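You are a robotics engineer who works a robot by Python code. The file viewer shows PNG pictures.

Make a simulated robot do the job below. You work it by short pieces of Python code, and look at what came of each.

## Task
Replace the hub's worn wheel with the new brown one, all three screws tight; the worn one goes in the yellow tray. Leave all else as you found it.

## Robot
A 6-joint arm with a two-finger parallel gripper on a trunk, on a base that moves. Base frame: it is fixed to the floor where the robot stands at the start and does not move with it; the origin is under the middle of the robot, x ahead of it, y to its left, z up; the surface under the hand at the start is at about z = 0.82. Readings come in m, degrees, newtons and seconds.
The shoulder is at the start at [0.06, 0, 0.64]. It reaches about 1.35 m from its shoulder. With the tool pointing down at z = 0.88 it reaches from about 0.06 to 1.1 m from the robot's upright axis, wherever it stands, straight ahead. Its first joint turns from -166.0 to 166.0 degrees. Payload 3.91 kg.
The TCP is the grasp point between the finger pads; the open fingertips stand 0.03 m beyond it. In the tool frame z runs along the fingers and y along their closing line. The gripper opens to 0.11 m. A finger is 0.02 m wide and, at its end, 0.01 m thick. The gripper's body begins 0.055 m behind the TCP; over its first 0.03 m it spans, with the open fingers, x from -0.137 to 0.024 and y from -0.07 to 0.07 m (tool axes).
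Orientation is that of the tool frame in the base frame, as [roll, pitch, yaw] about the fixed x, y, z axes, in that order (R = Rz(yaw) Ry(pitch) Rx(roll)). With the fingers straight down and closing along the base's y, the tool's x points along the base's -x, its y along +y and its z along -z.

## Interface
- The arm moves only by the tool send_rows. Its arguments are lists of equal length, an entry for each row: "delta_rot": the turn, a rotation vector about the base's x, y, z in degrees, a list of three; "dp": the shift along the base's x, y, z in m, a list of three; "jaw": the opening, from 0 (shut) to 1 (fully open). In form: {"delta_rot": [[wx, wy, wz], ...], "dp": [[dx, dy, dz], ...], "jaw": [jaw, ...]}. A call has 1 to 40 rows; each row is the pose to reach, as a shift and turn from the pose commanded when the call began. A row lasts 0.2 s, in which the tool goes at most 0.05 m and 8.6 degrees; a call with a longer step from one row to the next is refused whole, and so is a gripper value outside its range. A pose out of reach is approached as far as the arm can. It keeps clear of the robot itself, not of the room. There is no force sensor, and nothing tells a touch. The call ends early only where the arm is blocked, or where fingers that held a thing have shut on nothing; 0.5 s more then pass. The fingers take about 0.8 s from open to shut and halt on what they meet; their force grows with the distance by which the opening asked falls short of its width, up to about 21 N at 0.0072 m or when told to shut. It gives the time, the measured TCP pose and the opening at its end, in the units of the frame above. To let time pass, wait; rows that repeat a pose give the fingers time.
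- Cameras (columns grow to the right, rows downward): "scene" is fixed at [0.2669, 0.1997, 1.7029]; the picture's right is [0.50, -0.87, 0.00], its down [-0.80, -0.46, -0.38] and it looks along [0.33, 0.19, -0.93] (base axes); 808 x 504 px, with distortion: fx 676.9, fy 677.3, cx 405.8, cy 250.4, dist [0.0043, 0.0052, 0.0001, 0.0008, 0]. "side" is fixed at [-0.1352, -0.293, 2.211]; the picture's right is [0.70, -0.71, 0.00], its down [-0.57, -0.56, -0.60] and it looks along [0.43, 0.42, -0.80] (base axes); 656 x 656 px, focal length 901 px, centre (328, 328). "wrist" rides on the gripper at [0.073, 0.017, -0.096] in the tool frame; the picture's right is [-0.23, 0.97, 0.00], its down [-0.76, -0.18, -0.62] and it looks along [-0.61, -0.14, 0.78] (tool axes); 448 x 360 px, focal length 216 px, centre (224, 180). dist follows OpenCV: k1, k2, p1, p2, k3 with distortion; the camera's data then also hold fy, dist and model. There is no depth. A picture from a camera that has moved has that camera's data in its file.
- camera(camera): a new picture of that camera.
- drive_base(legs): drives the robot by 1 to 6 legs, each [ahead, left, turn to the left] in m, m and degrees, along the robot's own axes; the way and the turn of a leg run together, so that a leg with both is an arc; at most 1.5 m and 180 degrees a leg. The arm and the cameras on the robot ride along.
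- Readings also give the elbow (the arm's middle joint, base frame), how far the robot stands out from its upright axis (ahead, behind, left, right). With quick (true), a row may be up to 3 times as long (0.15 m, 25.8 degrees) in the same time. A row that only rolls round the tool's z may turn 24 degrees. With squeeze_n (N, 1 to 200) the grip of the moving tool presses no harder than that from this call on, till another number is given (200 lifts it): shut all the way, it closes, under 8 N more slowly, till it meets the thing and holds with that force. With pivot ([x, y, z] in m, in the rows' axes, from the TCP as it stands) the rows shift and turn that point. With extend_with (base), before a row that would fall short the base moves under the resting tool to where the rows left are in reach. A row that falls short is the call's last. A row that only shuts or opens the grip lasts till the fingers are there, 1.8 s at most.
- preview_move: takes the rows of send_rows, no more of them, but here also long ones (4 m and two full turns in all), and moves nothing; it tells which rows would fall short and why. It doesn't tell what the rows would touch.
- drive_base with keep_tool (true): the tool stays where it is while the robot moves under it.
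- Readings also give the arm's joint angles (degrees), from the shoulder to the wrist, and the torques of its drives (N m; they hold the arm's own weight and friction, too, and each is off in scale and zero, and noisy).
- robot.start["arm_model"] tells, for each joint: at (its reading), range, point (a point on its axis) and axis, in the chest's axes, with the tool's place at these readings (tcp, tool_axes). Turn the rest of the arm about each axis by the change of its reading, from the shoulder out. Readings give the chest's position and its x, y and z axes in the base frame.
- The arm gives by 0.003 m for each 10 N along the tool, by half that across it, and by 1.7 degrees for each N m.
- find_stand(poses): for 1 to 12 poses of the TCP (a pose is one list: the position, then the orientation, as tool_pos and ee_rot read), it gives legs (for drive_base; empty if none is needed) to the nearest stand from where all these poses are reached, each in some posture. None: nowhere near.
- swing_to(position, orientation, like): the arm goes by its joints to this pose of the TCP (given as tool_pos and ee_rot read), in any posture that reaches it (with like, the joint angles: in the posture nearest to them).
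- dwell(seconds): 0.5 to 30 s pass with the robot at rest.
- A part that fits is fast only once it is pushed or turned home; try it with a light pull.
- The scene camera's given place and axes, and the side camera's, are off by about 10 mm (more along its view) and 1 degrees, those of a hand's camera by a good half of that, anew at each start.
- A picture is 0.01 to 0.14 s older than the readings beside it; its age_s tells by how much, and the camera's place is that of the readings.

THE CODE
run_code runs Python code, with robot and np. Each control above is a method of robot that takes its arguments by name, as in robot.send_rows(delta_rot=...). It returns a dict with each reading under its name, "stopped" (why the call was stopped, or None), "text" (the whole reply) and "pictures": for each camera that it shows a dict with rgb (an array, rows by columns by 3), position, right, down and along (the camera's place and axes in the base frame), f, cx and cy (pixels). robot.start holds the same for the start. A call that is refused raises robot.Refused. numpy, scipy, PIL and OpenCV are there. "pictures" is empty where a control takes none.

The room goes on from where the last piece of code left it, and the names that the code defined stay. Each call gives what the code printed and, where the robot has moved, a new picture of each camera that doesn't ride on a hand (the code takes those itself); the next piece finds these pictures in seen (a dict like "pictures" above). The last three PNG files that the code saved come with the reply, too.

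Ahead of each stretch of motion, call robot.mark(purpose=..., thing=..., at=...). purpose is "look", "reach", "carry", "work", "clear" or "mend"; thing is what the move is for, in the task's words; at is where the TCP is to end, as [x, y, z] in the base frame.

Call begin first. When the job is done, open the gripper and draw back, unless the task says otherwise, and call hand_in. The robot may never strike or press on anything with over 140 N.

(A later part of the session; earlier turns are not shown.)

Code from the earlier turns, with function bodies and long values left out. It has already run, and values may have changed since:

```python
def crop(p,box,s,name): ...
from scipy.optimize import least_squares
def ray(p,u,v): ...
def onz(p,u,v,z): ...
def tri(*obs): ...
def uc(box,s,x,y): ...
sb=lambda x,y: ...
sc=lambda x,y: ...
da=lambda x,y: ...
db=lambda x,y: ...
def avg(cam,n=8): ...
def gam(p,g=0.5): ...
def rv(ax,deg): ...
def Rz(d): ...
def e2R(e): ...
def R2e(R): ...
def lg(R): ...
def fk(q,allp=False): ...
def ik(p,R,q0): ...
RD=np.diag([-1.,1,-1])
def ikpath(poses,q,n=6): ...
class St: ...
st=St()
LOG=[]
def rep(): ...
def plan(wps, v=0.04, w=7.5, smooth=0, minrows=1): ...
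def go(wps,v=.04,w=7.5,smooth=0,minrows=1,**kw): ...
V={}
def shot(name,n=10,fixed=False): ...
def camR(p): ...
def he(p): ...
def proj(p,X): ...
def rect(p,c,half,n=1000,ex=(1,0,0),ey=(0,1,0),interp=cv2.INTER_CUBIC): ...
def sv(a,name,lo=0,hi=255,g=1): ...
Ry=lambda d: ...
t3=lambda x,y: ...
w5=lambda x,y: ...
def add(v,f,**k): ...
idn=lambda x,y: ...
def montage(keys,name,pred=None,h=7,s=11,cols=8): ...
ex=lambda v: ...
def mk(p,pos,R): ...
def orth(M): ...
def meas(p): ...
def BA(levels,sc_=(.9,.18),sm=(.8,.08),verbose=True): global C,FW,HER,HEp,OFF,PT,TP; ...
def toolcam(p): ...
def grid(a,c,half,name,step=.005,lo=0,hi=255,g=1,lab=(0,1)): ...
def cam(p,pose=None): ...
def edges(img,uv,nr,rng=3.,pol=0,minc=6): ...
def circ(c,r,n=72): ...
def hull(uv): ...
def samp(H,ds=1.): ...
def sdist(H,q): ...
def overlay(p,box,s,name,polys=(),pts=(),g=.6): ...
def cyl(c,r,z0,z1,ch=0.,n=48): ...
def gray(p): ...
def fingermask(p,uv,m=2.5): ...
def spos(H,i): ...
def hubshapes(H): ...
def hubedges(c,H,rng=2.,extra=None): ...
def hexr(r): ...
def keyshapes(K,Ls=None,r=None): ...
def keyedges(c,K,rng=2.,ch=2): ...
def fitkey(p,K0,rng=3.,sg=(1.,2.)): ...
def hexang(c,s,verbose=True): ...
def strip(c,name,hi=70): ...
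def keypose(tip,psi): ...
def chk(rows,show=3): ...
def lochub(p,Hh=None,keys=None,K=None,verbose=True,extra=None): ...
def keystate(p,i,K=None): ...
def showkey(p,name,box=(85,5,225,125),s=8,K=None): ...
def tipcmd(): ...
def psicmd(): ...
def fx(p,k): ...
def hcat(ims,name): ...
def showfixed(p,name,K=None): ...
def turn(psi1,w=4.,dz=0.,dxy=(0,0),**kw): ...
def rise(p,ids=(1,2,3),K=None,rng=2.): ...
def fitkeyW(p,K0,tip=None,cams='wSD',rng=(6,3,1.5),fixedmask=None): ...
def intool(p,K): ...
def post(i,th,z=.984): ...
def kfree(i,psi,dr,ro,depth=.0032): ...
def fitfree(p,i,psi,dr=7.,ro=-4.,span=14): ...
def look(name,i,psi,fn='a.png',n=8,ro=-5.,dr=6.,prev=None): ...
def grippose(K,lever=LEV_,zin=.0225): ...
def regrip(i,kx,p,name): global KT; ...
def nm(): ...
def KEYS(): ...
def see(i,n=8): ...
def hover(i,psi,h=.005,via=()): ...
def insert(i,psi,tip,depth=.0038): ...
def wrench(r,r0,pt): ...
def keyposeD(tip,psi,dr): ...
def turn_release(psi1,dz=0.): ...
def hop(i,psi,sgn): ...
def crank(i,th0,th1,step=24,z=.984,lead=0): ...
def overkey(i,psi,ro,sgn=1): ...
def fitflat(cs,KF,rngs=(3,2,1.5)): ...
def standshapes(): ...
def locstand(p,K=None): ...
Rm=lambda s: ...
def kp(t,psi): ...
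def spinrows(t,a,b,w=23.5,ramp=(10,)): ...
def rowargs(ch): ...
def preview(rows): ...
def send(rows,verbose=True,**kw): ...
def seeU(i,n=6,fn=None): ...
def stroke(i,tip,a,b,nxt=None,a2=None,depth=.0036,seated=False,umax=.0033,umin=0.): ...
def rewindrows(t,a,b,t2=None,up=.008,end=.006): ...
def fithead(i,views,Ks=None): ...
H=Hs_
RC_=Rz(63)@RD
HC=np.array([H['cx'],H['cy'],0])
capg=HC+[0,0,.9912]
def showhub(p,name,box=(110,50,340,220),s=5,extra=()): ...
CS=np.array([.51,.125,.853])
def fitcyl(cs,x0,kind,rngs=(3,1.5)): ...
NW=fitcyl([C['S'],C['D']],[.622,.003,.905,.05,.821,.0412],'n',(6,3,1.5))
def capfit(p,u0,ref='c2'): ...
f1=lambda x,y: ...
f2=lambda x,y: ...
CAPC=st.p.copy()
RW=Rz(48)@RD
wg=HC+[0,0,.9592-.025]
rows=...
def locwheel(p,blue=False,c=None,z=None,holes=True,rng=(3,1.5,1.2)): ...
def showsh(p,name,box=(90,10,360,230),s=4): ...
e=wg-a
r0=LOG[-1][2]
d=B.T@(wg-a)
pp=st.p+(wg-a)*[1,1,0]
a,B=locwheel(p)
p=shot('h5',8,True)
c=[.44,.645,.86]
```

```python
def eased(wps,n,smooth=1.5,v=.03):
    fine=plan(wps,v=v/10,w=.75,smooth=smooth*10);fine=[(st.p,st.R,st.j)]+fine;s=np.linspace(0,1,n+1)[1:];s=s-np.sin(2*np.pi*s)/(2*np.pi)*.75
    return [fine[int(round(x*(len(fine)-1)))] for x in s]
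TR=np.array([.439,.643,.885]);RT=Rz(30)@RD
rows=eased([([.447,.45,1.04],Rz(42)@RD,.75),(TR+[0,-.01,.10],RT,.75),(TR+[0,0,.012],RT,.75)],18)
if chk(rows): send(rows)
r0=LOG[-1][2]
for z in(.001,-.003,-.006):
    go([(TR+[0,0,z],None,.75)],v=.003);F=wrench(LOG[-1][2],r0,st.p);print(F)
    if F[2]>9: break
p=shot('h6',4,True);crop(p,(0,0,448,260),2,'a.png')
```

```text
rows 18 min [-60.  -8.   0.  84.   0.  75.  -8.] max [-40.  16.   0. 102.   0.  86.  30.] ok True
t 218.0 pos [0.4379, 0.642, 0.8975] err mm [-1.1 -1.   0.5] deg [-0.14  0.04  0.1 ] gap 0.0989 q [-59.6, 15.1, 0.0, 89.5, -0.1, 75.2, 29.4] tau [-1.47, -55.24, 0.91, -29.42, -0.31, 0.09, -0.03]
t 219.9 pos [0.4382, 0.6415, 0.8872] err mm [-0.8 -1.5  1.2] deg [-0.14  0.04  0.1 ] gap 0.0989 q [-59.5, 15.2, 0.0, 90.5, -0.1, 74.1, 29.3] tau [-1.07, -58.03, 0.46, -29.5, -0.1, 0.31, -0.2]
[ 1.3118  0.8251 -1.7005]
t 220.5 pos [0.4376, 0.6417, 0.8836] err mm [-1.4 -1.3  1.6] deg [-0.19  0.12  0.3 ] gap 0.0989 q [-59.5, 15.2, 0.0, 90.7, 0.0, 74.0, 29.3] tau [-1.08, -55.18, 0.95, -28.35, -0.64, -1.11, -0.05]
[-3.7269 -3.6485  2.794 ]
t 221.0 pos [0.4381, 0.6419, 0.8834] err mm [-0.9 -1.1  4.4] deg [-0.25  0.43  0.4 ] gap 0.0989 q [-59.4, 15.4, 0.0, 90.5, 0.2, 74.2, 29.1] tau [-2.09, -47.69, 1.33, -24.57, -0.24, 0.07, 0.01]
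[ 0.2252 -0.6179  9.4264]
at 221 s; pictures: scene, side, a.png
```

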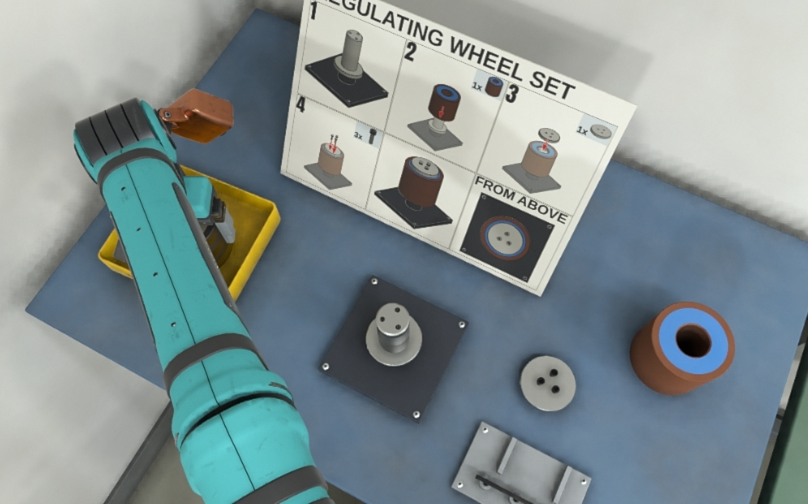

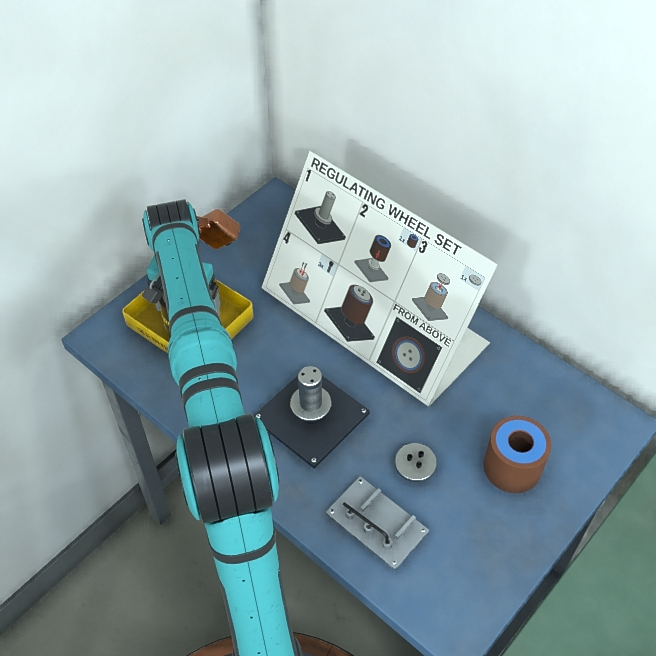

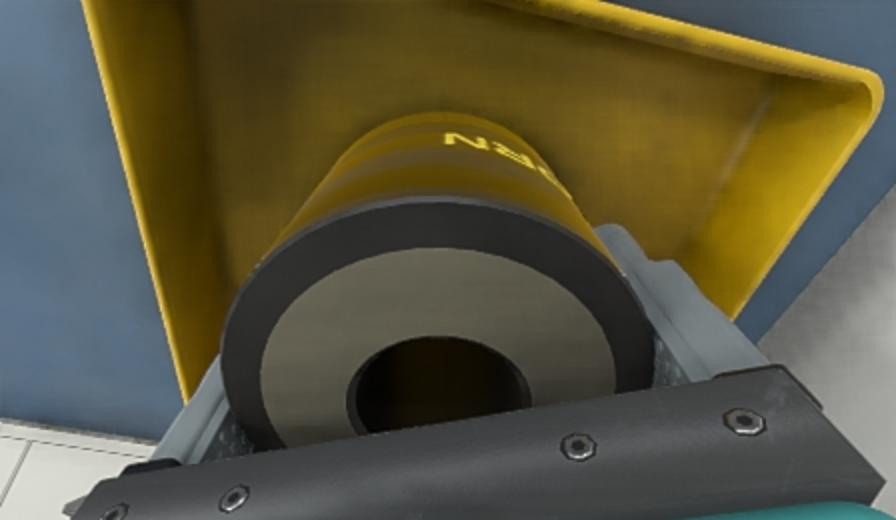

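```python
robot.mark(purpose='clear',thing='worn wheel',at=(TR+[0,0,.08]).tolist())
send([(st.p,st.R,1.)],verbose=False)
RN=Rz(30)@RD;ng=np.array([NW[0],NW[1],NW[2]-.027])
robot.mark(purpose='reach',thing='new brown wheel',at=ng.tolist())
p0=st.p.copy()
rows=[(p0+[0,0,z],st.R,1.) for z in(.012,.035,.06)];sp=st.p;st.p=rows[-1][0]
rows+=plan([(p0+[0,0,.11],None,1),([.47,.45,1.03],RN,1),([.53,.17,1.03],RN,1),(ng+[-.003,.006,.10],RN,1),(ng+[0,.001,.075],RN,1)],v=.045,smooth=1.);st.p=sp;rows.append((ng+[.0005,.001,.067],RN,1))
if chk(rows): send(rows)
p=shot('n1',8,True);a,B=locwheel(p,True,NW[:2],NW[2],False,(6,3,1.5));print(B.T@(ng-a));showsh(p,'a.png',(130,50,310,200),5)
```

```text
rows 21 min [-60.  -9.   0.  83.   0.  75. -30.] max [ -0.  16.   0. 106.   0.  85.  30.] ok True
t 227.1 pos [0.6223, -0.0011, 0.9527] err mm [-0.9 -3.3  3. ] deg [ 0.1  -0.17  0.2 ] gap 0.11 q [0.0, -3.1, 0.0, 105.7, 0.2, 77.0, -30.3] tau [-1.77, -25.77, 1.29, -21.1, 0.09, -0.07, -0.13]
wheel loc-meas [ 0.62  0.45 -0.14  0.01  0.01 -0.  ] rms 0.11 loc-cmd [-0.68 -1.72  3.01]
[-0.0003  0.0005  0.07  ]
at 227 s; pictures: scene, side, a.png
```

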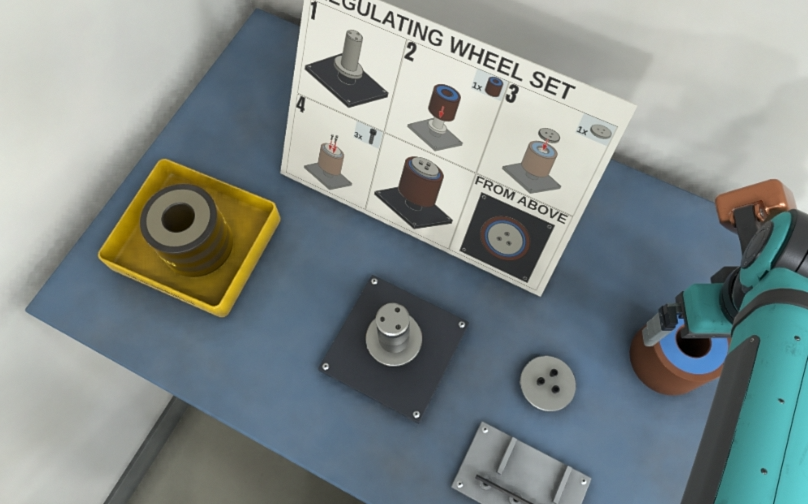

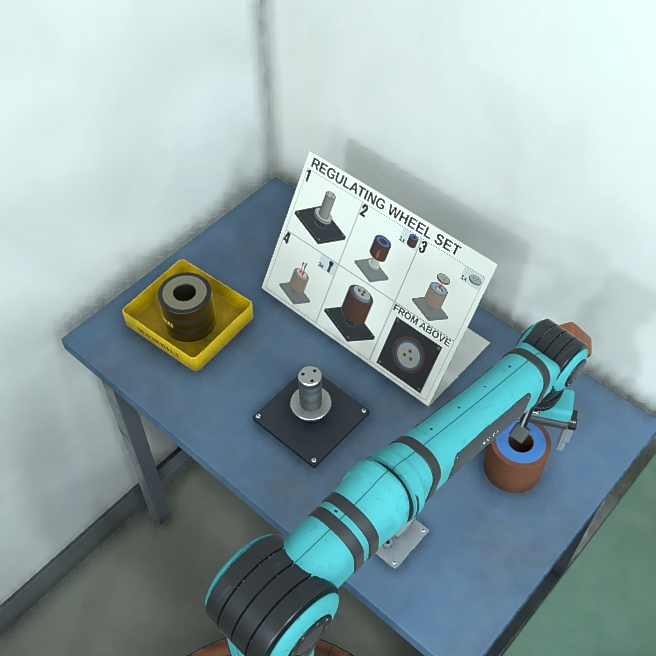

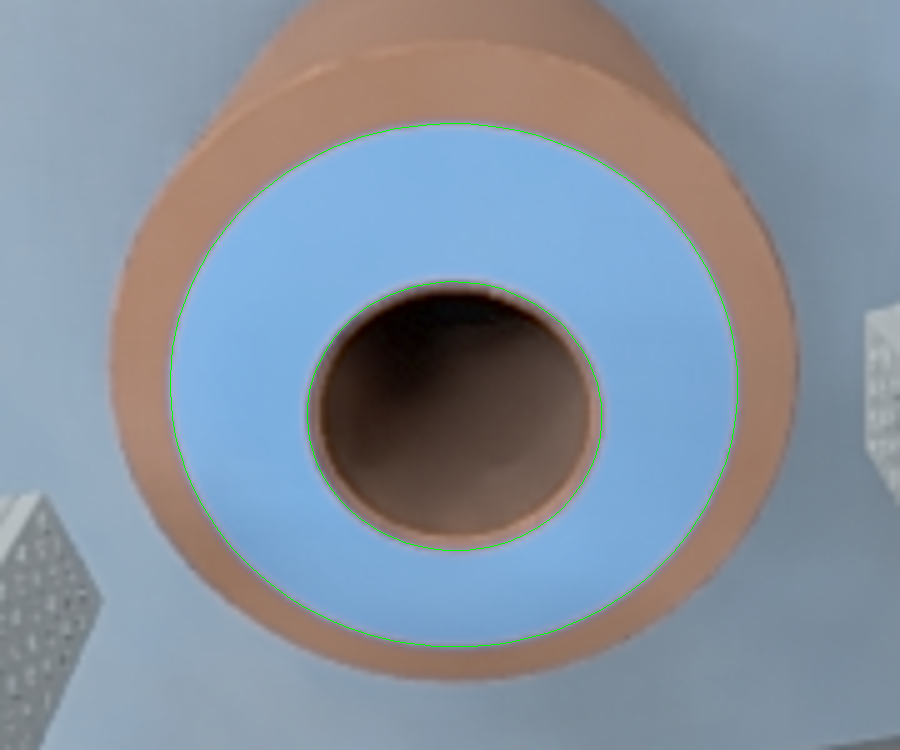

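```python
e=ng-a+[.0008,0,.002]
go([(st.p+e*[1,1,.3],None,1),(st.p+e,None,1)],v=.016)
p=shot('n2',6);a,B=locwheel(p,True,NW[:2],NW[2],False,(6,3,1.5));print(B.T@(ng-a))
pp=st.p+(ng-a)*[1,1,0];send([(pp,st.R,.75)])
p=shot('n3',8);a,B=locwheel(p,True,NW[:2],NW[2],False,(6,3,1.5));WT=(B.T@(NW[:3]-a),B.T@[0,0,1]);print(WT)
# plate outline, from the views already located on the hub
def plate(x): R=Rz(x[2]);return np.array([np.r_[x[:2]*1e-3,0]+R@[i*x[3]*1e-3,j*x[3]*1e-3,0]+[0,0,z] for i in(-1,1) for j in(-1,1) for z in(.821,x[4]*1e-3)])
def plateedges(c,X,r,wh):
    uv,nr=samp(hull(proj(c,X)),2);ok=fingermask(c,uv)&(sdist(hull(proj(c,wh)),uv)>5);q,o=edges(c['f32'][...,2],uv,nr,r,1,8);return q[ok&o]
PL=np.array([451.8,322.6,2.9,74.5,830.]);vs=['h1','h2','h3','c1','c2','k10','k11','k16','k27','k39','k19','k54']
for r in(4,2):
    EE={v:plateedges(cam(V[v]),plate(PL),r,cyl(HC,.05,.87,.9592)) for v in vs}
    s=least_squares(lambda x:np.concatenate([sdist(hull(proj(cam(V[v]),plate(x))),q) for v,q in EE.items()]),PL,loss='soft_l1',f_scale=.3);PL=s.x
print(PL,np.std(s.fun))
def locplate(p):
    a0,B0=meas(p);x=np.zeros(6);un=lambda x:(a0+x[:3]*1e-3,ex(x[3:])@B0);X=plate(PL);wh=a0+cyl([0,0],.05,-.028,.063)@B0.T
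    for r in(3,1.5):
        q=plateedges(cam(p,un(x)),X,r,wh);s=least_squares(lambda x:np.r_[sdist(hull(proj(cam(p,un(x)),X)),q)/1.2,x[:3]/.7,x[3:]/.07],x,loss='soft_l1',f_scale=.5);x=s.x
    p['loc']=un(x);p['sh']={'plate':X};print('plate loc-meas',x.round(2),'loc-cmd',((p['loc'][0]-p['cp'])*1e3).round(2));return p['loc']
def wheelstate(p):
    a,B=p['loc'];top=a+B@WT[0];ax=B@WT[1];bot=top-ax*.089;print('bottom-hub',((bot-HC-[0,0,H['zh']])*1e3).round(2),'top',((top-HC-[0,0,H['zw']])*1e3).round(2),'lean',np.degrees(ax[:2]).round(2));return bot,ax
tg=HC+[.001,.0012,H['zh']+.062+.010]
robot.mark(purpose='carry',thing='new brown wheel',at=(HC+[0,0,.932]).tolist())
rows=eased([(st.p+[0,0,.06],None,.75),([.56,.11,1.05],Rz(38)@RD,.75),(tg+[0,-.005,.028],RW,.75),(tg,RW,.75)],22,smooth=1.)
if st.r['finger_gap']>.095 and chk(rows): send(rows)
r0=LOG[-1][2];p=shot('n4',10);locplate(p);bot,ax=wheelstate(p)
overlay(p,(40,0,408,260),3,'a.png',[hull(proj(cam(V['n3']),X)) for X in V['n3']['sh'].values()]+[hull(proj(cam(p),plate(PL))),hull(proj(cam(V['n3']),cyl(NW,.0497,.821,NW[2],.001)))])
```

```text
t 228.6 pos [0.6236, -0.0015, 0.883] err mm [-0.6 -4.4  1.3] deg [ 0.19 -0.12  0.2 ] gap 0.11 q [0.1, -1.6, 0.0, 111.6, 0.2, 69.8, -30.3] tau [-1.5, -26.14, 1.28, -21.33, 0.01, 0.0, -0.18]
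wheel loc-meas [-0.28  1.16  1.7   0.04  0.01 -0.  ] rms 0.21 loc-cmd [-0.6  -2.36  3.19]
[0.0004 0.001  0.0022]
t 229.1 pos [0.6234, -0.001, 0.883] err mm [ 0.1 -4.5  1.3] deg [ 0.19 -0.12  0.2 ] gap 0.0998 q [0.0, -1.7, 0.0, 111.6, 0.2, 69.8, -30.3] tau [-3.0, -26.04, 1.19, -20.42, 0.35, 1.44, -0.01]
wheel loc-meas [-0.77  1.37  0.81  0.02 -0.01  0.  ] rms 0.21 loc-cmd [-0.41 -2.33  2.3 ]
(array([ 0.0001,  0.0001, -0.0257]), array([-0.0037,  0.0006, -1.    ]))
[451.966  322.5611   2.8828  74.9209 830.5545] 0.4959097427829558
rows 22 min [-40. -10.   0. 101.   0.  70. -30.] max [ -0.  -1.   0. 111.   0.  88.  -8.] ok True
t 234.4 pos [0.4521, 0.3248, 1.0269] err mm [-0.6  1.   1.4] deg [-0.08  0.21 -0.4 ] gap 0.0998 q [-39.6, -8.7, 0.0, 103.5, 0.0, 85.2, -8.1] tau [-0.96, -27.0, 0.7, -29.88, -0.07, 0.05, -0.14]
plate loc-meas [-0.16 -0.58 -0.78 -0.02  0.    0.01] loc-cmd [-0.79 -0.01  0.77]
bottom-hub [-0.33  0.79  9.48] top [ 0.18  1.24 92.81] lean [0.33 0.29]
at 234 s; pictures: scene, side, a.png
```

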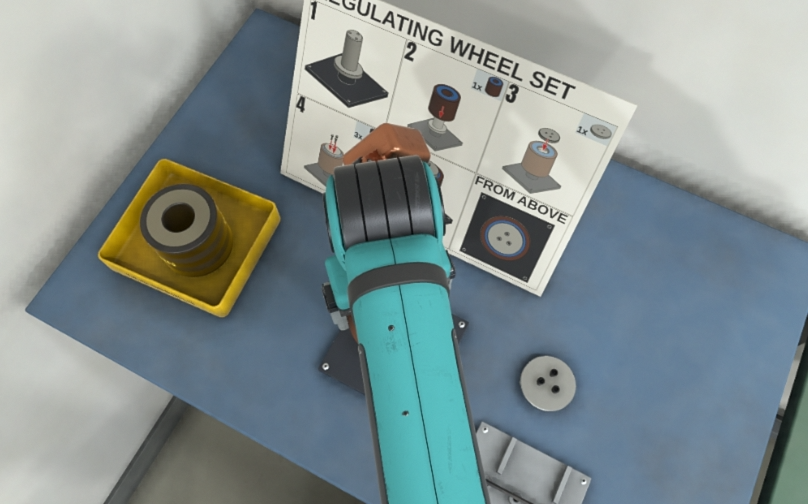

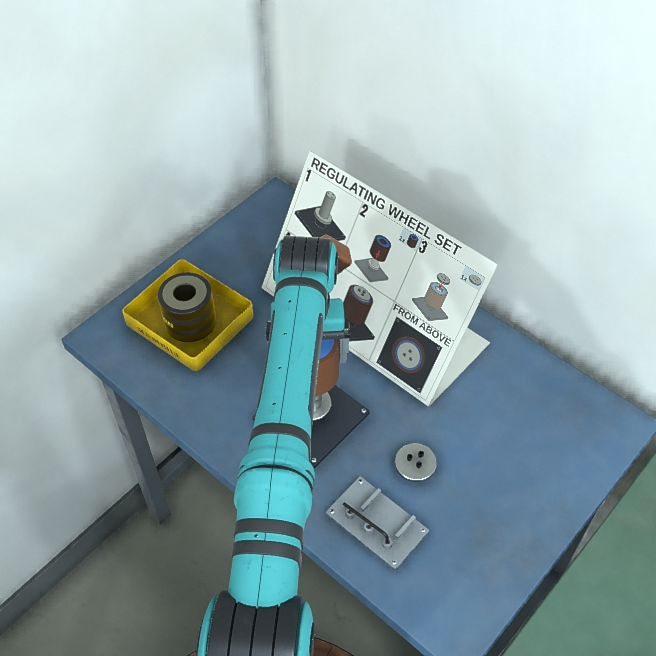

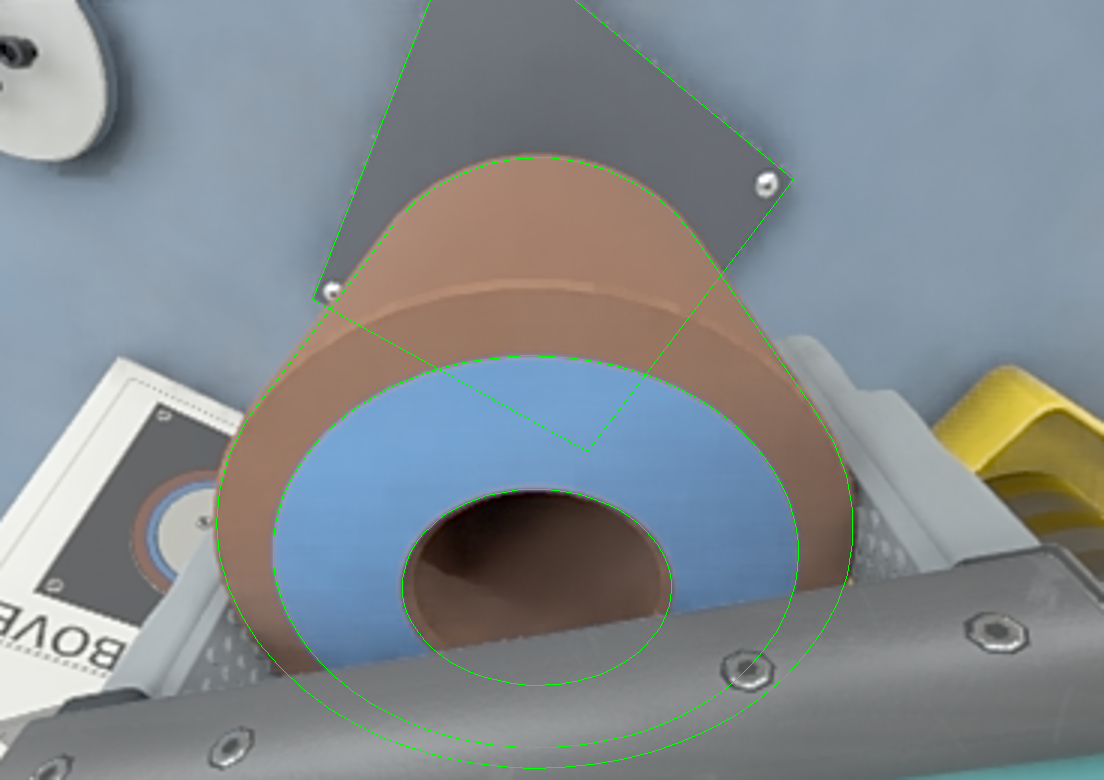

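```python
dR=ex(np.degrees(np.cross(ax,[0,0,1])));bt=WT[0]-WT[1]*.089;bc=st.p+st.R@bt+(HC+[0,0,H['zh']]-bot);Rn=dR@st.R
send([(bc+[0,0,z]-Rn@bt,Rn,.75) for z in(.005,.002,0,-.002,-.004,-.007,-.010)])
p=shot('n5',4);locplate(p);bot,ax=wheelstate(p);F=wrench(LOG[-1][2],r0,bot);print(F)
if bot[2]-H['zh']<-.0065:
    go([(st.p+[0,0,-.066],None,.75)],v=.009)
    p=shot('n6',4);locplate(p);bot,ax=wheelstate(p);F=wrench(LOG[-1][2],r0,bot+[0,0,.04]);print(F)
crop(p,(40,0,408,260),3,'a.png')
```

```text
t 236.2 pos [0.4514, 0.3206, 1.0071] err mm [-1.3 -2.1  1.1] deg [ 0.31 -0.21  0.1 ] gap 0.0998 q [-39.4, -9.2, 0.0, 106.0, 0.1, 82.3, -8.7] tau [-2.06, -26.17, 1.19, -26.98, -0.28, 1.52, -0.12]
plate loc-meas [-0.71  0.86 -0.19  0.01  0.01  0.01] loc-cmd [-2.09 -1.09  1.68]
bottom-hub [-0.9  -0.64 -9.09] top [-1.46 -1.26 74.24] lean [-0.36 -0.4 ]
[3.736  3.7816 2.8988]
t 238.1 pos [0.4517, 0.3225, 0.9429] err mm [-1.  -0.2  2.9] deg [0.01 0.06 0.1 ] gap 0.0998 q [-39.5, -8.4, 0.0, 111.9, 0.0, 75.9, -8.6] tau [-0.62, -26.17, 0.87, -26.22, -0.38, 0.95, -0.37]
plate loc-meas [-0.09 -0.38  1.11 -0.01  0.01  0.  ] loc-cmd [-1.2  -0.38  4.15]
bottom-hub [ -0.27  -0.28 -72.63] top [-0.46 -0.41 10.71] lean [-0.13 -0.08]
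[2.1784 3.4691 4.3489]
at 238 s; pictures: scene, side, a.png
```

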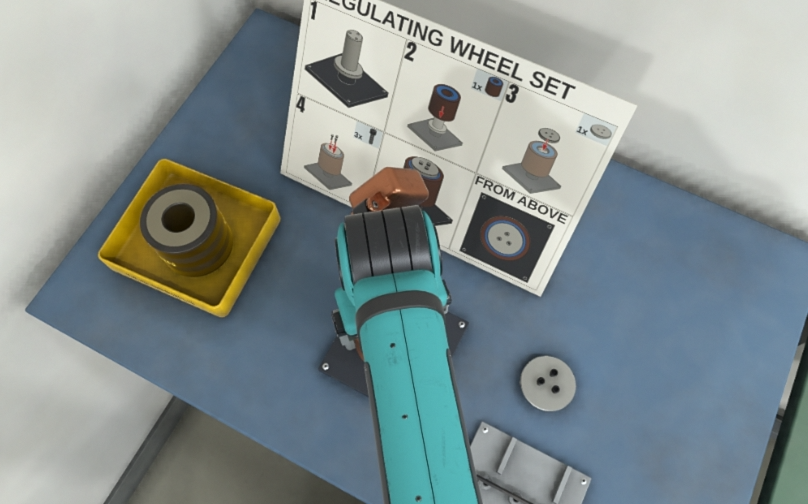

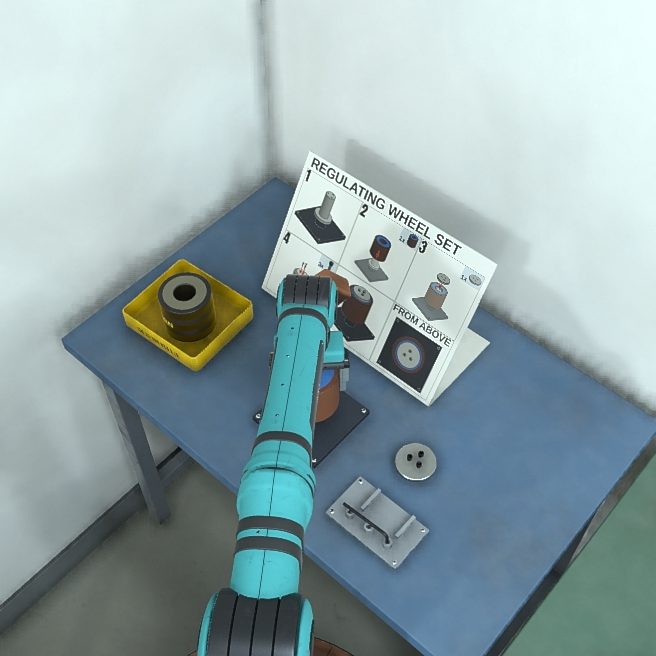

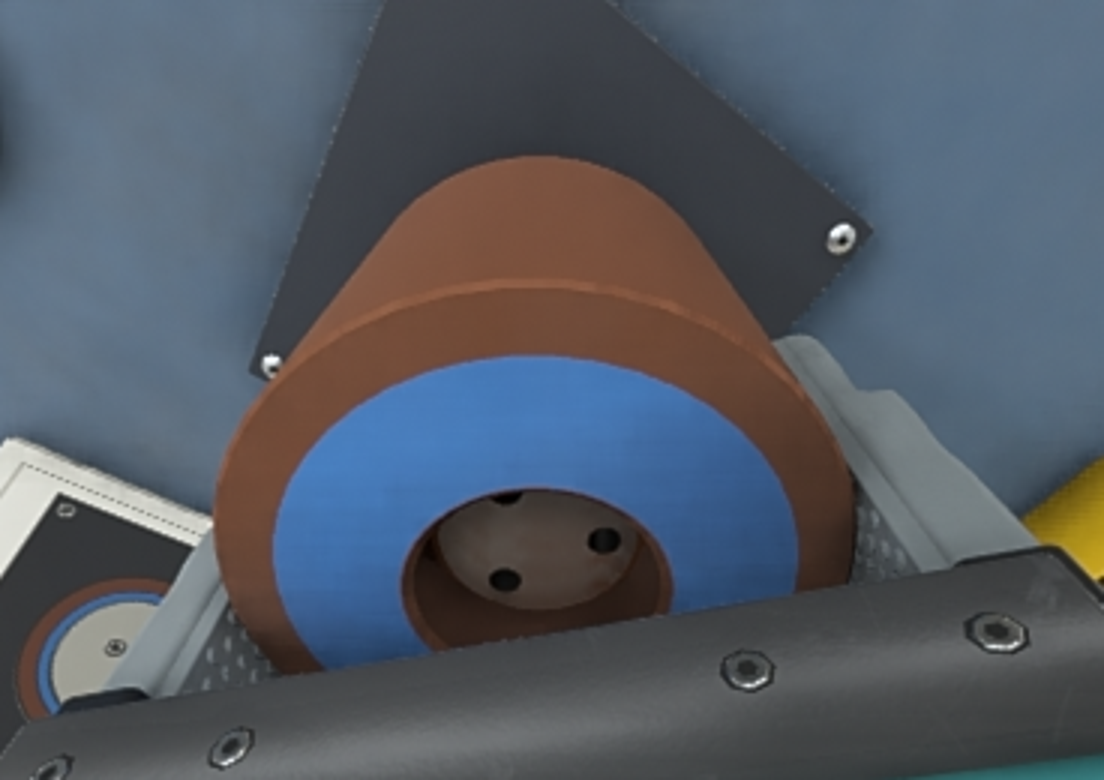

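```python
go([(st.p+[.0006,.0006,-.016],None,.75)],v=.003)
p=shot('n7',8);locplate(p);bot,ax=wheelstate(p);F=wrench(LOG[-1][2],r0,bot+[0,0,.04]);print(F)
locwheel(p,True);showsh(p,'a.png',(130,100,320,230),6);showsh(V['h2'],'b.png',(130,100,320,230),6)
```

```text
t 239.6 pos [0.4519, 0.3215, 0.9332] err mm [-1.4 -1.8  9.2] deg [-0.29  0.33  0.1 ] gap 0.0998 q [-39.4, -7.9, 0.0, 112.5, 0.0, 75.3, -8.6] tau [0.48, -15.59, 1.48, -15.52, -0.59, -1.34, -0.17]
plate loc-meas [-0.13  1.07  0.35  0.01  0.01 -0.01] loc-cmd [-1.32 -0.69  9.76]
bottom-hub [ -0.07  -0.29 -83.01] top [ 0.13 -0.    0.32] lean [0.13 0.19]
[-5.7265 -1.7638 27.9261]
wheel loc-meas [-0.31  1.02  0.06  0.01 -0.01 -0.  ] rms 0.21 loc-cmd [-1.49 -0.74  9.46]
at 240 s; pictures: scene, side, a.png, b.png
```

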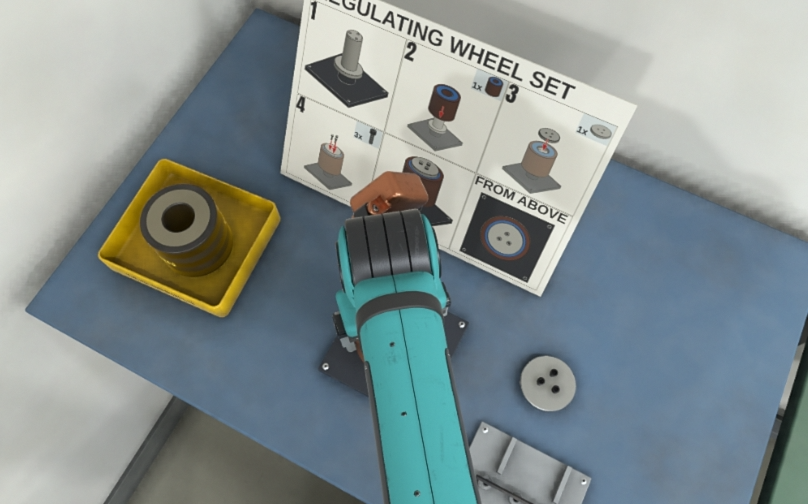

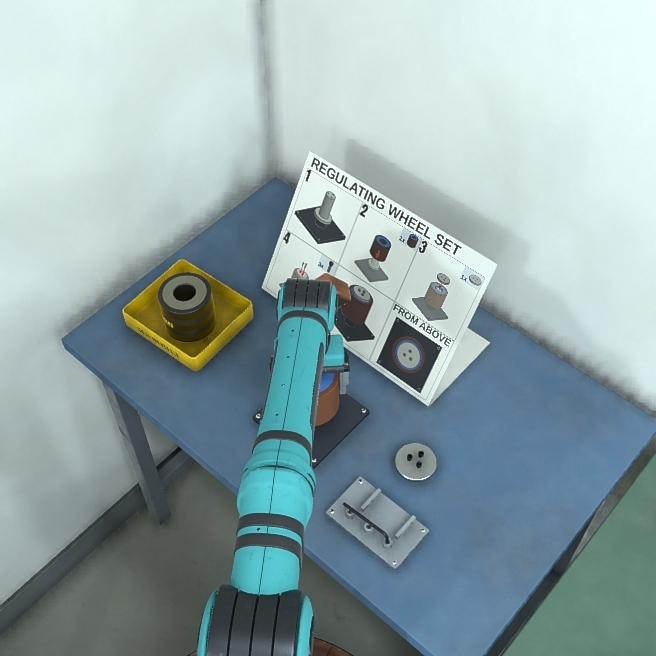

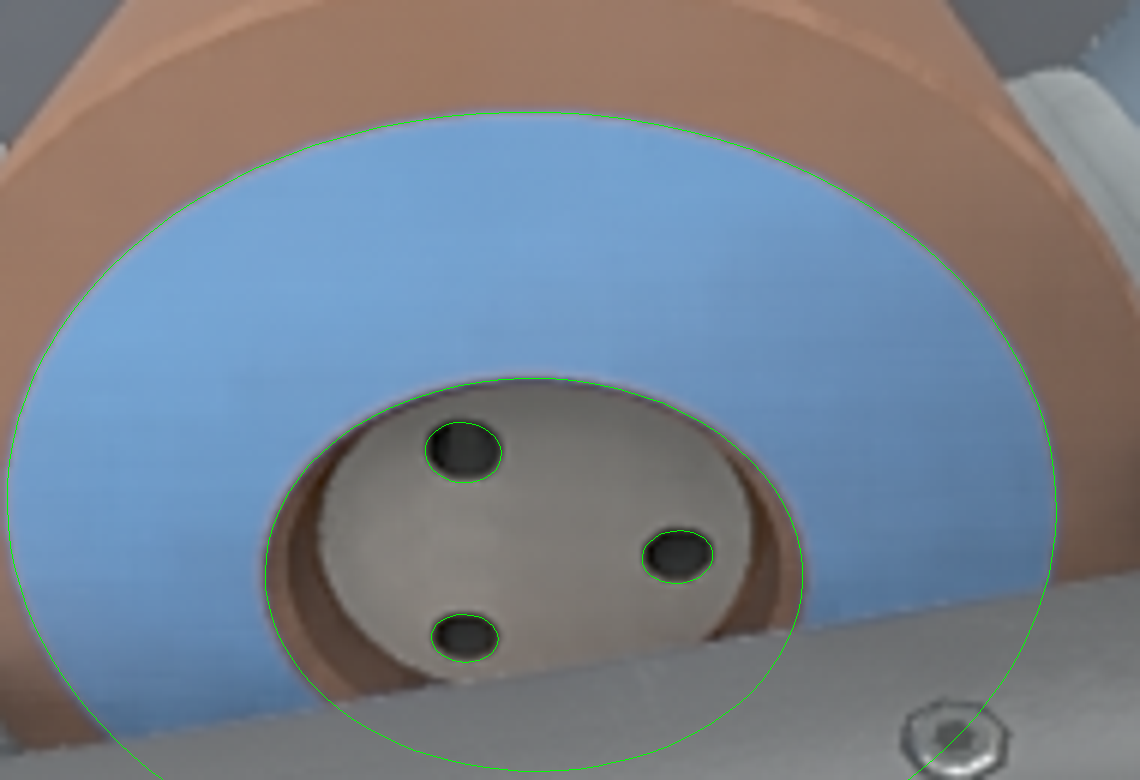

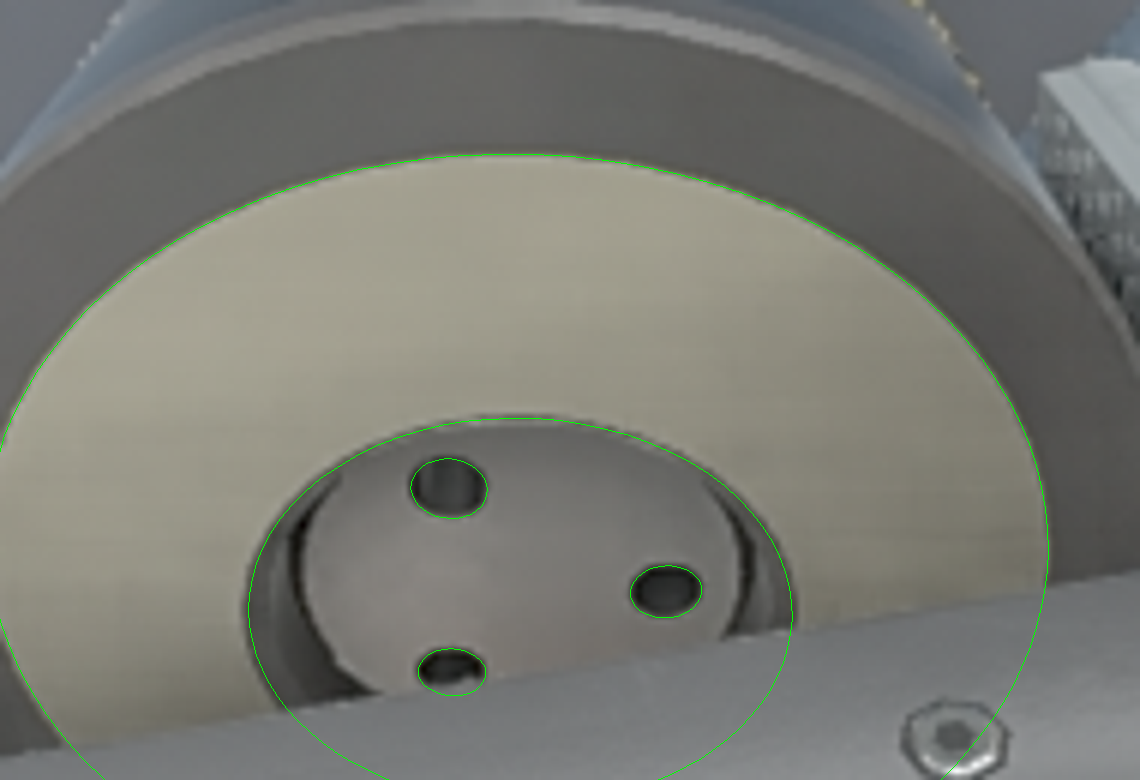

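```python
robot.mark(purpose='clear',thing='new brown wheel',at=(HC+[0,0,1.01]).tolist())
p0=st.p+[-.0005,-.0005,.004];send([(p0,st.R,.75),(p0,st.R,1.)],verbose=False)
a2,B2=V['c2']['loc'];CT0=B2.T@(HC+[0,0,H['zc']]-a2);print(CT0)
def capcentre(p,c0,rng=(5,2,1.2),tilt=None):
    # cap top centre in the tool frame, from its rim
    tc=toolcam(p);B=meas(p)[1] if tilt is None else tilt;X0=circ([0,0,-.0005],H['rc'],120)@B;x=np.array(c0)*1e3
    for r in rng:
        uv,nr=samp(hull(proj(tc,X0+x*1e-3)),2);q,o=edges(p['f32'][...,0],uv,nr,r,-1,8);q=q[o&fingermask(p,uv)]
        s=least_squares(lambda x:sdist(hull(proj(tc,X0+x*1e-3)),q),x,loss='soft_l1',f_scale=.3);x=s.x
    print('cap in tool',x.round(2),round(np.std(s.fun),2));p['capsh']=X0+x*1e-3;return x*1e-3
for k in('c2','c6','c7'): capcentre(V[k],CT0)
robot.mark(purpose='reach',thing='cap with its screws',at=CAPC.tolist())
rows=[(p0+[0,0,z],st.R,1.) for z in(.015,.04,.065)];sp=st.p;st.p=rows[-1][0]
rows+=plan([(p0+[0,-.005,.10],None,1),([.49,.18,1.02],Rz(58)@RD,.9),(CAPC+[0,.005,.08],RC_,.82),(CAPC+[0,0,.025],RC_,.82)],v=.04,smooth=.8);st.p=sp;rows.append((CAPC+[0,0,.014],RC_,.82))
if chk(rows): send(rows)
p=shot('c8',8,True);cc=capcentre(p,CT0+[0,0,.014]);overlay(p,(110,50,340,220),5,'a.png',[hull(proj(toolcam(p),p['capsh']))])
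```

```text
[-0.0003 -0.0004  0.0224]
cap in tool [-0.22  0.08 22.44] 0.13
cap in tool [-0.3  -0.05 22.86] 0.21
cap in tool [-0.55  0.21 20.8 ] 0.3
rows 13 min [-39. -12.   0. 105.   0.  68. -47.] max [-16.  -8.   0. 122.   0.  85.  -9.] ok True
t 243.4 pos [0.5103, 0.1263, 0.868] err mm [0.3 1.3 1. ] deg [ 0.18  0.36 -0.2 ] gap 0.0921 q [-15.6, -10.3, 0.0, 121.6, 0.3, 68.8, -47.3] tau [-0.76, -16.43, 0.78, -20.11, -0.08, 0.15, -0.18]
cap in tool [ 2.83 -0.54 36.58] 0.27
at 243 s; pictures: scene, side, a.png
```

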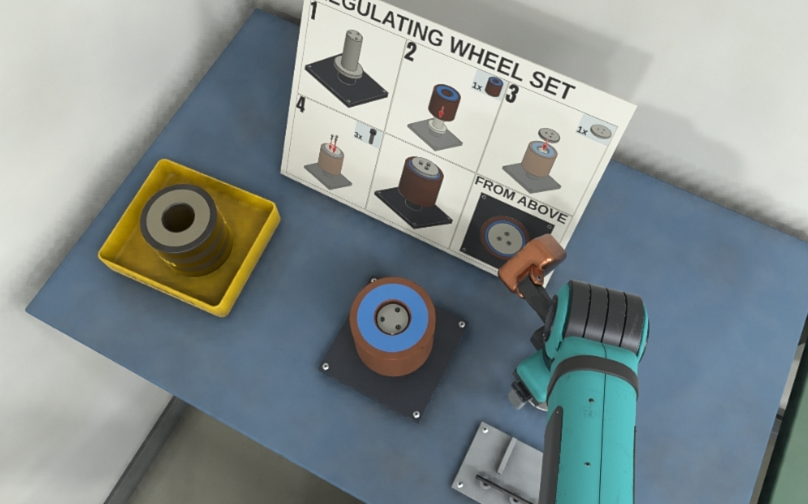

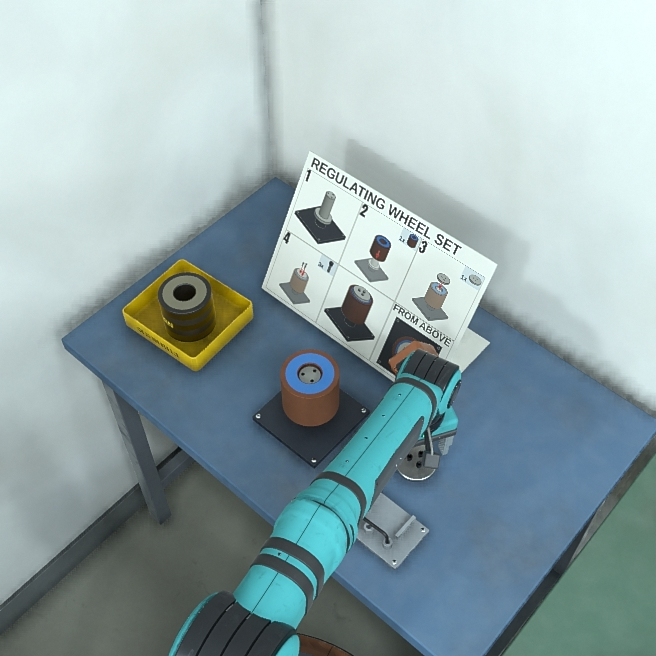

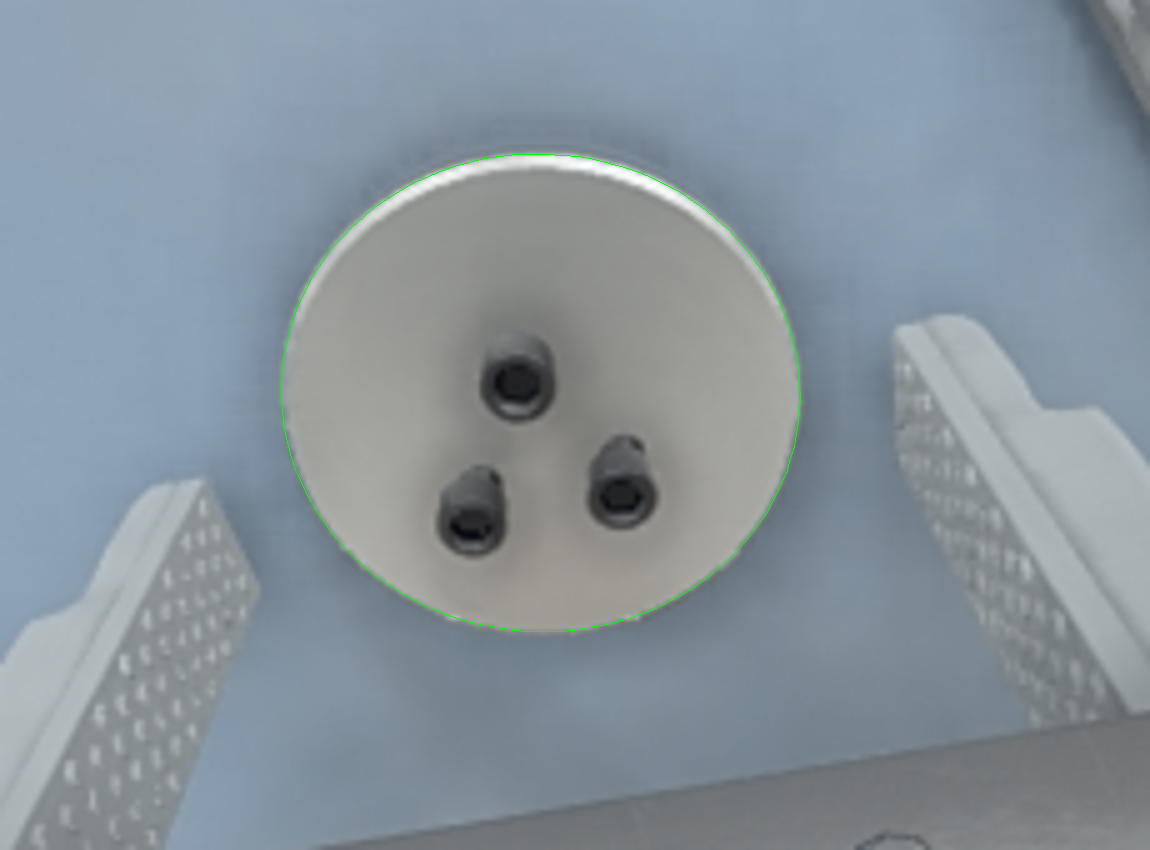

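```python
e=st.R@(cc-[0,0,.023])
go([(st.p+e*[1,1,.5],None,.76),(st.p+e,None,.70)],v=.005)
p=shot('c9',6);cc=capcentre(p,CT0);pp=st.p+st.R@(cc*[1,1,0]);send([(pp,st.R,.70),(pp,st.R,.55)])
robot.mark(purpose='carry',thing='cap with its screws',at=capg.tolist())
rows=[(pp+[0,0,z],st.R,.55) for z in(.002,.005,.009,.02)];sp=st.p;st.p=rows[-1][0]
tg=capg+[.001,.001,.013]
rows+=plan([(pp+[0,.005,.10],None,.55),([.485,.21,1.03],None,.55),(tg+[0,0,.022],None,.55)],v=.025,smooth=1.2);st.p=sp;rows+=[(tg+[0,0,z],st.R,.55) for z in(.01,.004,0)]
send(rows);r0=LOG[-1][2]
H['blue']=True
def hubedges(c,H,rng=2.,extra=None):
    sh=hubshapes(H);Hs={k:hull(proj(c,X)) for k,X in sh.items()};E={};f_=c['f32']
    for k,h in Hs.items():
        uv,nr=samp(h,2. if k in('label','cap') else 1.);ok=fingermask(c,uv)
        if k=='label': ok&=sdist(hull(proj(c,cyl([H['cx'],H['cy']],H['rc'],H['zw'],H['zc']))),uv)>rng+1
        if k[0]=='s':
            for k2 in Hs:
                if k2[0]=='s' and k2!=k: ok&=sdist(Hs[k2],uv)>2.5
        for e in extra or []: ok&=sdist(e,uv)>2.5
        img=gray(c) if k[0]=='s' or not H.get('blue') else (f_[...,2]-f_[...,0] if k=='label' else f_[...,0])
        q,o=edges(img,uv,nr,rng,1 if k[0]=='s' else -1);E[k]=q[ok&o]
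    return E
def capstate(p):
    cc=capcentre(p,CT0);ex_=hull(proj(toolcam(p),np.vstack([p['capsh'],p['capsh']+[0,0,.009]])))
    a,B=lochub(p,keys=['label'],extra=[ex_]);e=a+B@cc-HC-[0,0,H['zc']];print('cap-seat mm',(e*1e3).round(2),'yaw',R2e(B@RD.T).round(2));return cc,e
def heads(p,cc,u0):
    # head offsets in the cap frame (hub axes), given their rise
    tc=toolcam(p);B=RC_;out=[]
    for i in(1,2,3):
        X0=cc+(cyl(spos(H,i)-HC,H['rs'],u0,u0+.0066,.0005))@B;x=np.zeros(2)
        for r in(2.5,1.2):
            uv,nr=samp(hull(proj(tc,X0+np.r_[x*1e-3,0]@B)));q,o=edges(gray(p),uv,nr,r,1,20);q=q[o]
            x=least_squares(lambda x:sdist(hull(proj(tc,X0+np.r_[x*1e-3,0]@B)),q),x,loss='soft_l1',f_scale=.3).x
        r_=(spos(H,i)-HC)[:2]/H['rb'];out.append([*x,np.degrees((r_[0]*x[1]-r_[1]*x[0])/12)])
    out=np.array(out);print(out.round(2).tolist(),'mean turn',out[:,2].mean().round(2));return out
p=shot('c10',10);cc,e=capstate(p);heads(p,cc,0);heads(V['c4'],capcentre(V['c4'],CT0),0);heads(V['c2'],CT0,.004)
overlay(p,(110,30,340,220),5,'a.png',[hull(proj(toolcam(p),p['capsh'])),hull(proj(cam(p),hubshapes(H)['label']))])
```

```text
t 245.2 pos [0.5089, 0.1217, 0.855] err mm [-0.3 -0.5  1.6] deg [ 0.36  0.04 -0.2 ] gap 0.0772 q [-15.1, -10.2, 0.0, 123.1, 0.4, 66.9, -47.9] tau [-2.46, -16.06, 1.41, -21.54, -0.02, 0.09, -0.11]
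cap in tool [-1.91  1.04 22.3 ] 0.22
t 245.9 pos [0.5088, 0.1234, 0.8548] err mm [-0.3 -1.   1.4] deg [ 0.36  0.04 -0.2 ] gap 0.0711 q [-15.4, -10.1, 0.0, 123.1, 0.4, 66.9, -47.6] tau [-1.75, -16.39, 0.95, -21.4, 0.22, 0.18, -0.11]
t 250.9 pos [0.4523, 0.3227, 1.0042] err mm [-0.4 -0.9  0. ] deg [ 0.09  0.18 -0.2 ] gap 0.0711 q [-39.4, -8.7, 0.0, 105.8, 0.1, 82.7, -23.4] tau [-0.74, -21.7, 1.56, -24.31, 0.05, 0.14, -0.26]
cap in tool [-1.05 -0.02 22.22] 0.18
loc-meas [-0.27  0.22 -0.47  0.    0.   -0.  ] rms 0.08 loc-cmd [-0.38 -1.43  0.66]
cap-seat mm [ 1.08  0.55 14.05] yaw [ 0.15 -0.07 62.88]
[[-0.14, 0.28, -0.16], [0.2, 0.47, 2.21], [-0.37, 0.14, -1.85]] mean turn 0.07
cap in tool [-0.51 -0.11 23.33] 0.21
[[1.43, -0.05, -5.6], [1.39, -0.47, -2.56], [0.06, -0.25, 0.81]] mean turn -2.45
[[-0.34, 0.08, 1.16], [-0.26, -0.23, -1.02], [-0.32, -0.02, -1.31]] mean turn -0.39
at 251 s; pictures: scene, side, a.png
```

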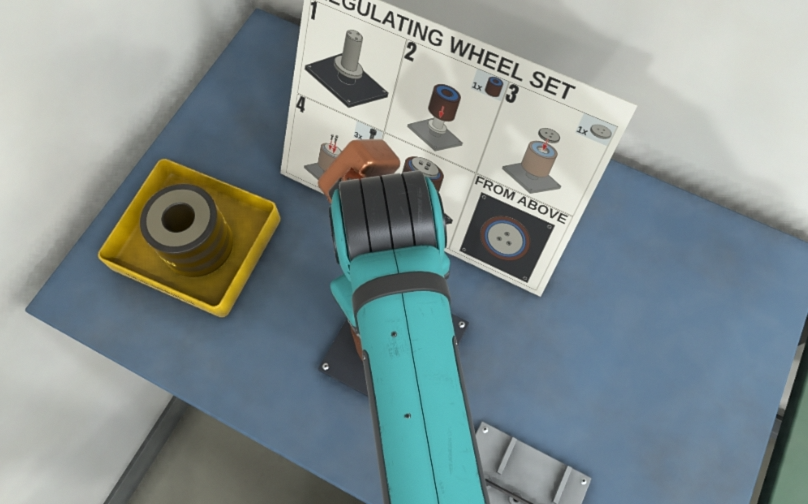

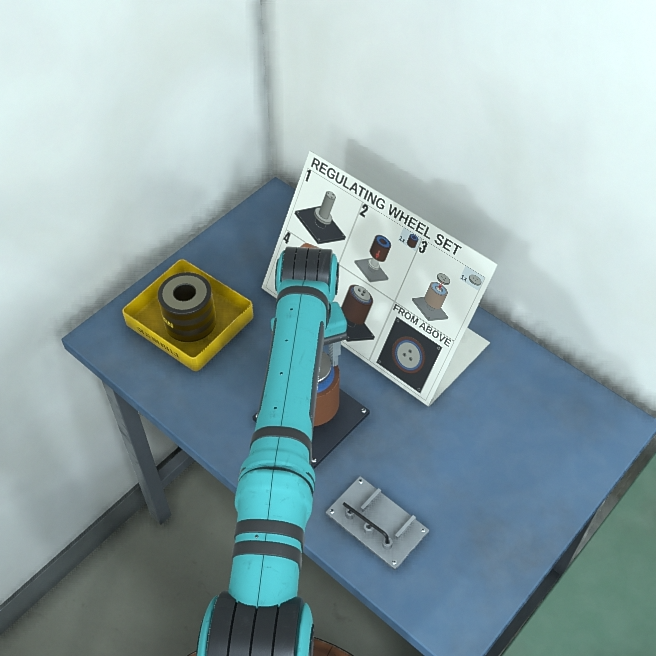

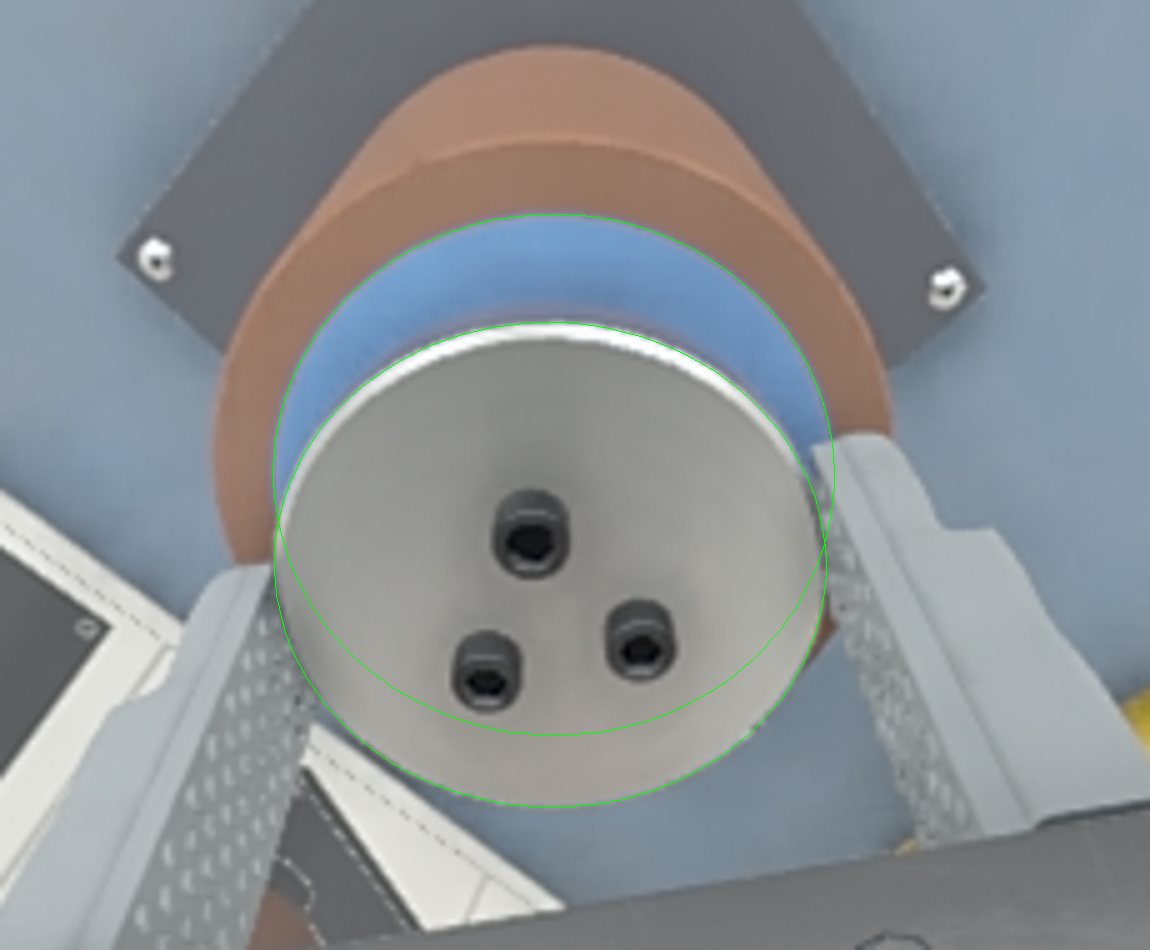

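```python
go([(st.p-e+[0,0,.0065],None,.55)],v=.003)
p=shot('c11',8);cc,e=capstate(p)
if np.linalg.norm(e[:2])<.0012:
    pp=st.p-e-[0,.0001,0];send([(pp+[0,0,z],st.R,.55) for z in(.0052,.004,.0025,.001,-.0005,-.0015)])
    p=shot('c12',12);cc,e=capstate(p);print(wrench(LOG[-1][2],r0,st.p-[0,0,.03]));heads(p,cc,.004)
overlay(p,(110,30,340,220),5,'a.png',[hull(proj(cam(p),X)) for X in hubshapes(H).values()])
```

```text
t 252.2 pos [0.45, 0.3207, 0.9966] err mm [-1.6 -2.4 -0.1] deg [ 0.09  0.18 -0.2 ] gap 0.0711 q [-39.4, -8.9, 0.0, 106.7, 0.1, 81.9, -23.4] tau [-1.89, -21.32, 0.82, -23.27, 0.02, 0.06, -0.19]
cap in tool [-1.09 -0.02 22.39] 0.19
loc-meas [ 0.23 -0.34 -0.02 -0.   -0.   -0.  ] rms 0.07 loc-cmd [-0.64 -2.15  0.05]
cap-seat mm [-0.23 -0.71  5.72] yaw [ 0.11 -0.02 62.87]
t 253.6 pos [0.4499, 0.3224, 0.9927] err mm [-2.  -1.3  3.3] deg [ 0.23  0.22 -0.2 ] gap 0.0711 q [-39.5, -8.7, 0.0, 107.1, 0.2, 81.5, -23.3] tau [-1.94, -16.92, 1.34, -20.45, 0.08, 0.11, -0.27]
cap in tool [-0.95  0.07 22.62] 0.14
loc-meas [ 0.17 -0.29 -0.15 -0.    0.    0.  ] rms 0.06 loc-cmd [-1.15 -1.21  3.21]
cap-seat mm [-0.68  0.8   1.42] yaw [ 0.22 -0.09 62.88]
[-0.0431 -0.5195  7.5337]
[[0.04, -1.61, 4.02], [-0.09, -1.41, -6.69], [0.08, -1.4, 3.38]] mean turn 0.24
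at 254 s; pictures: scene, side, a.png
```

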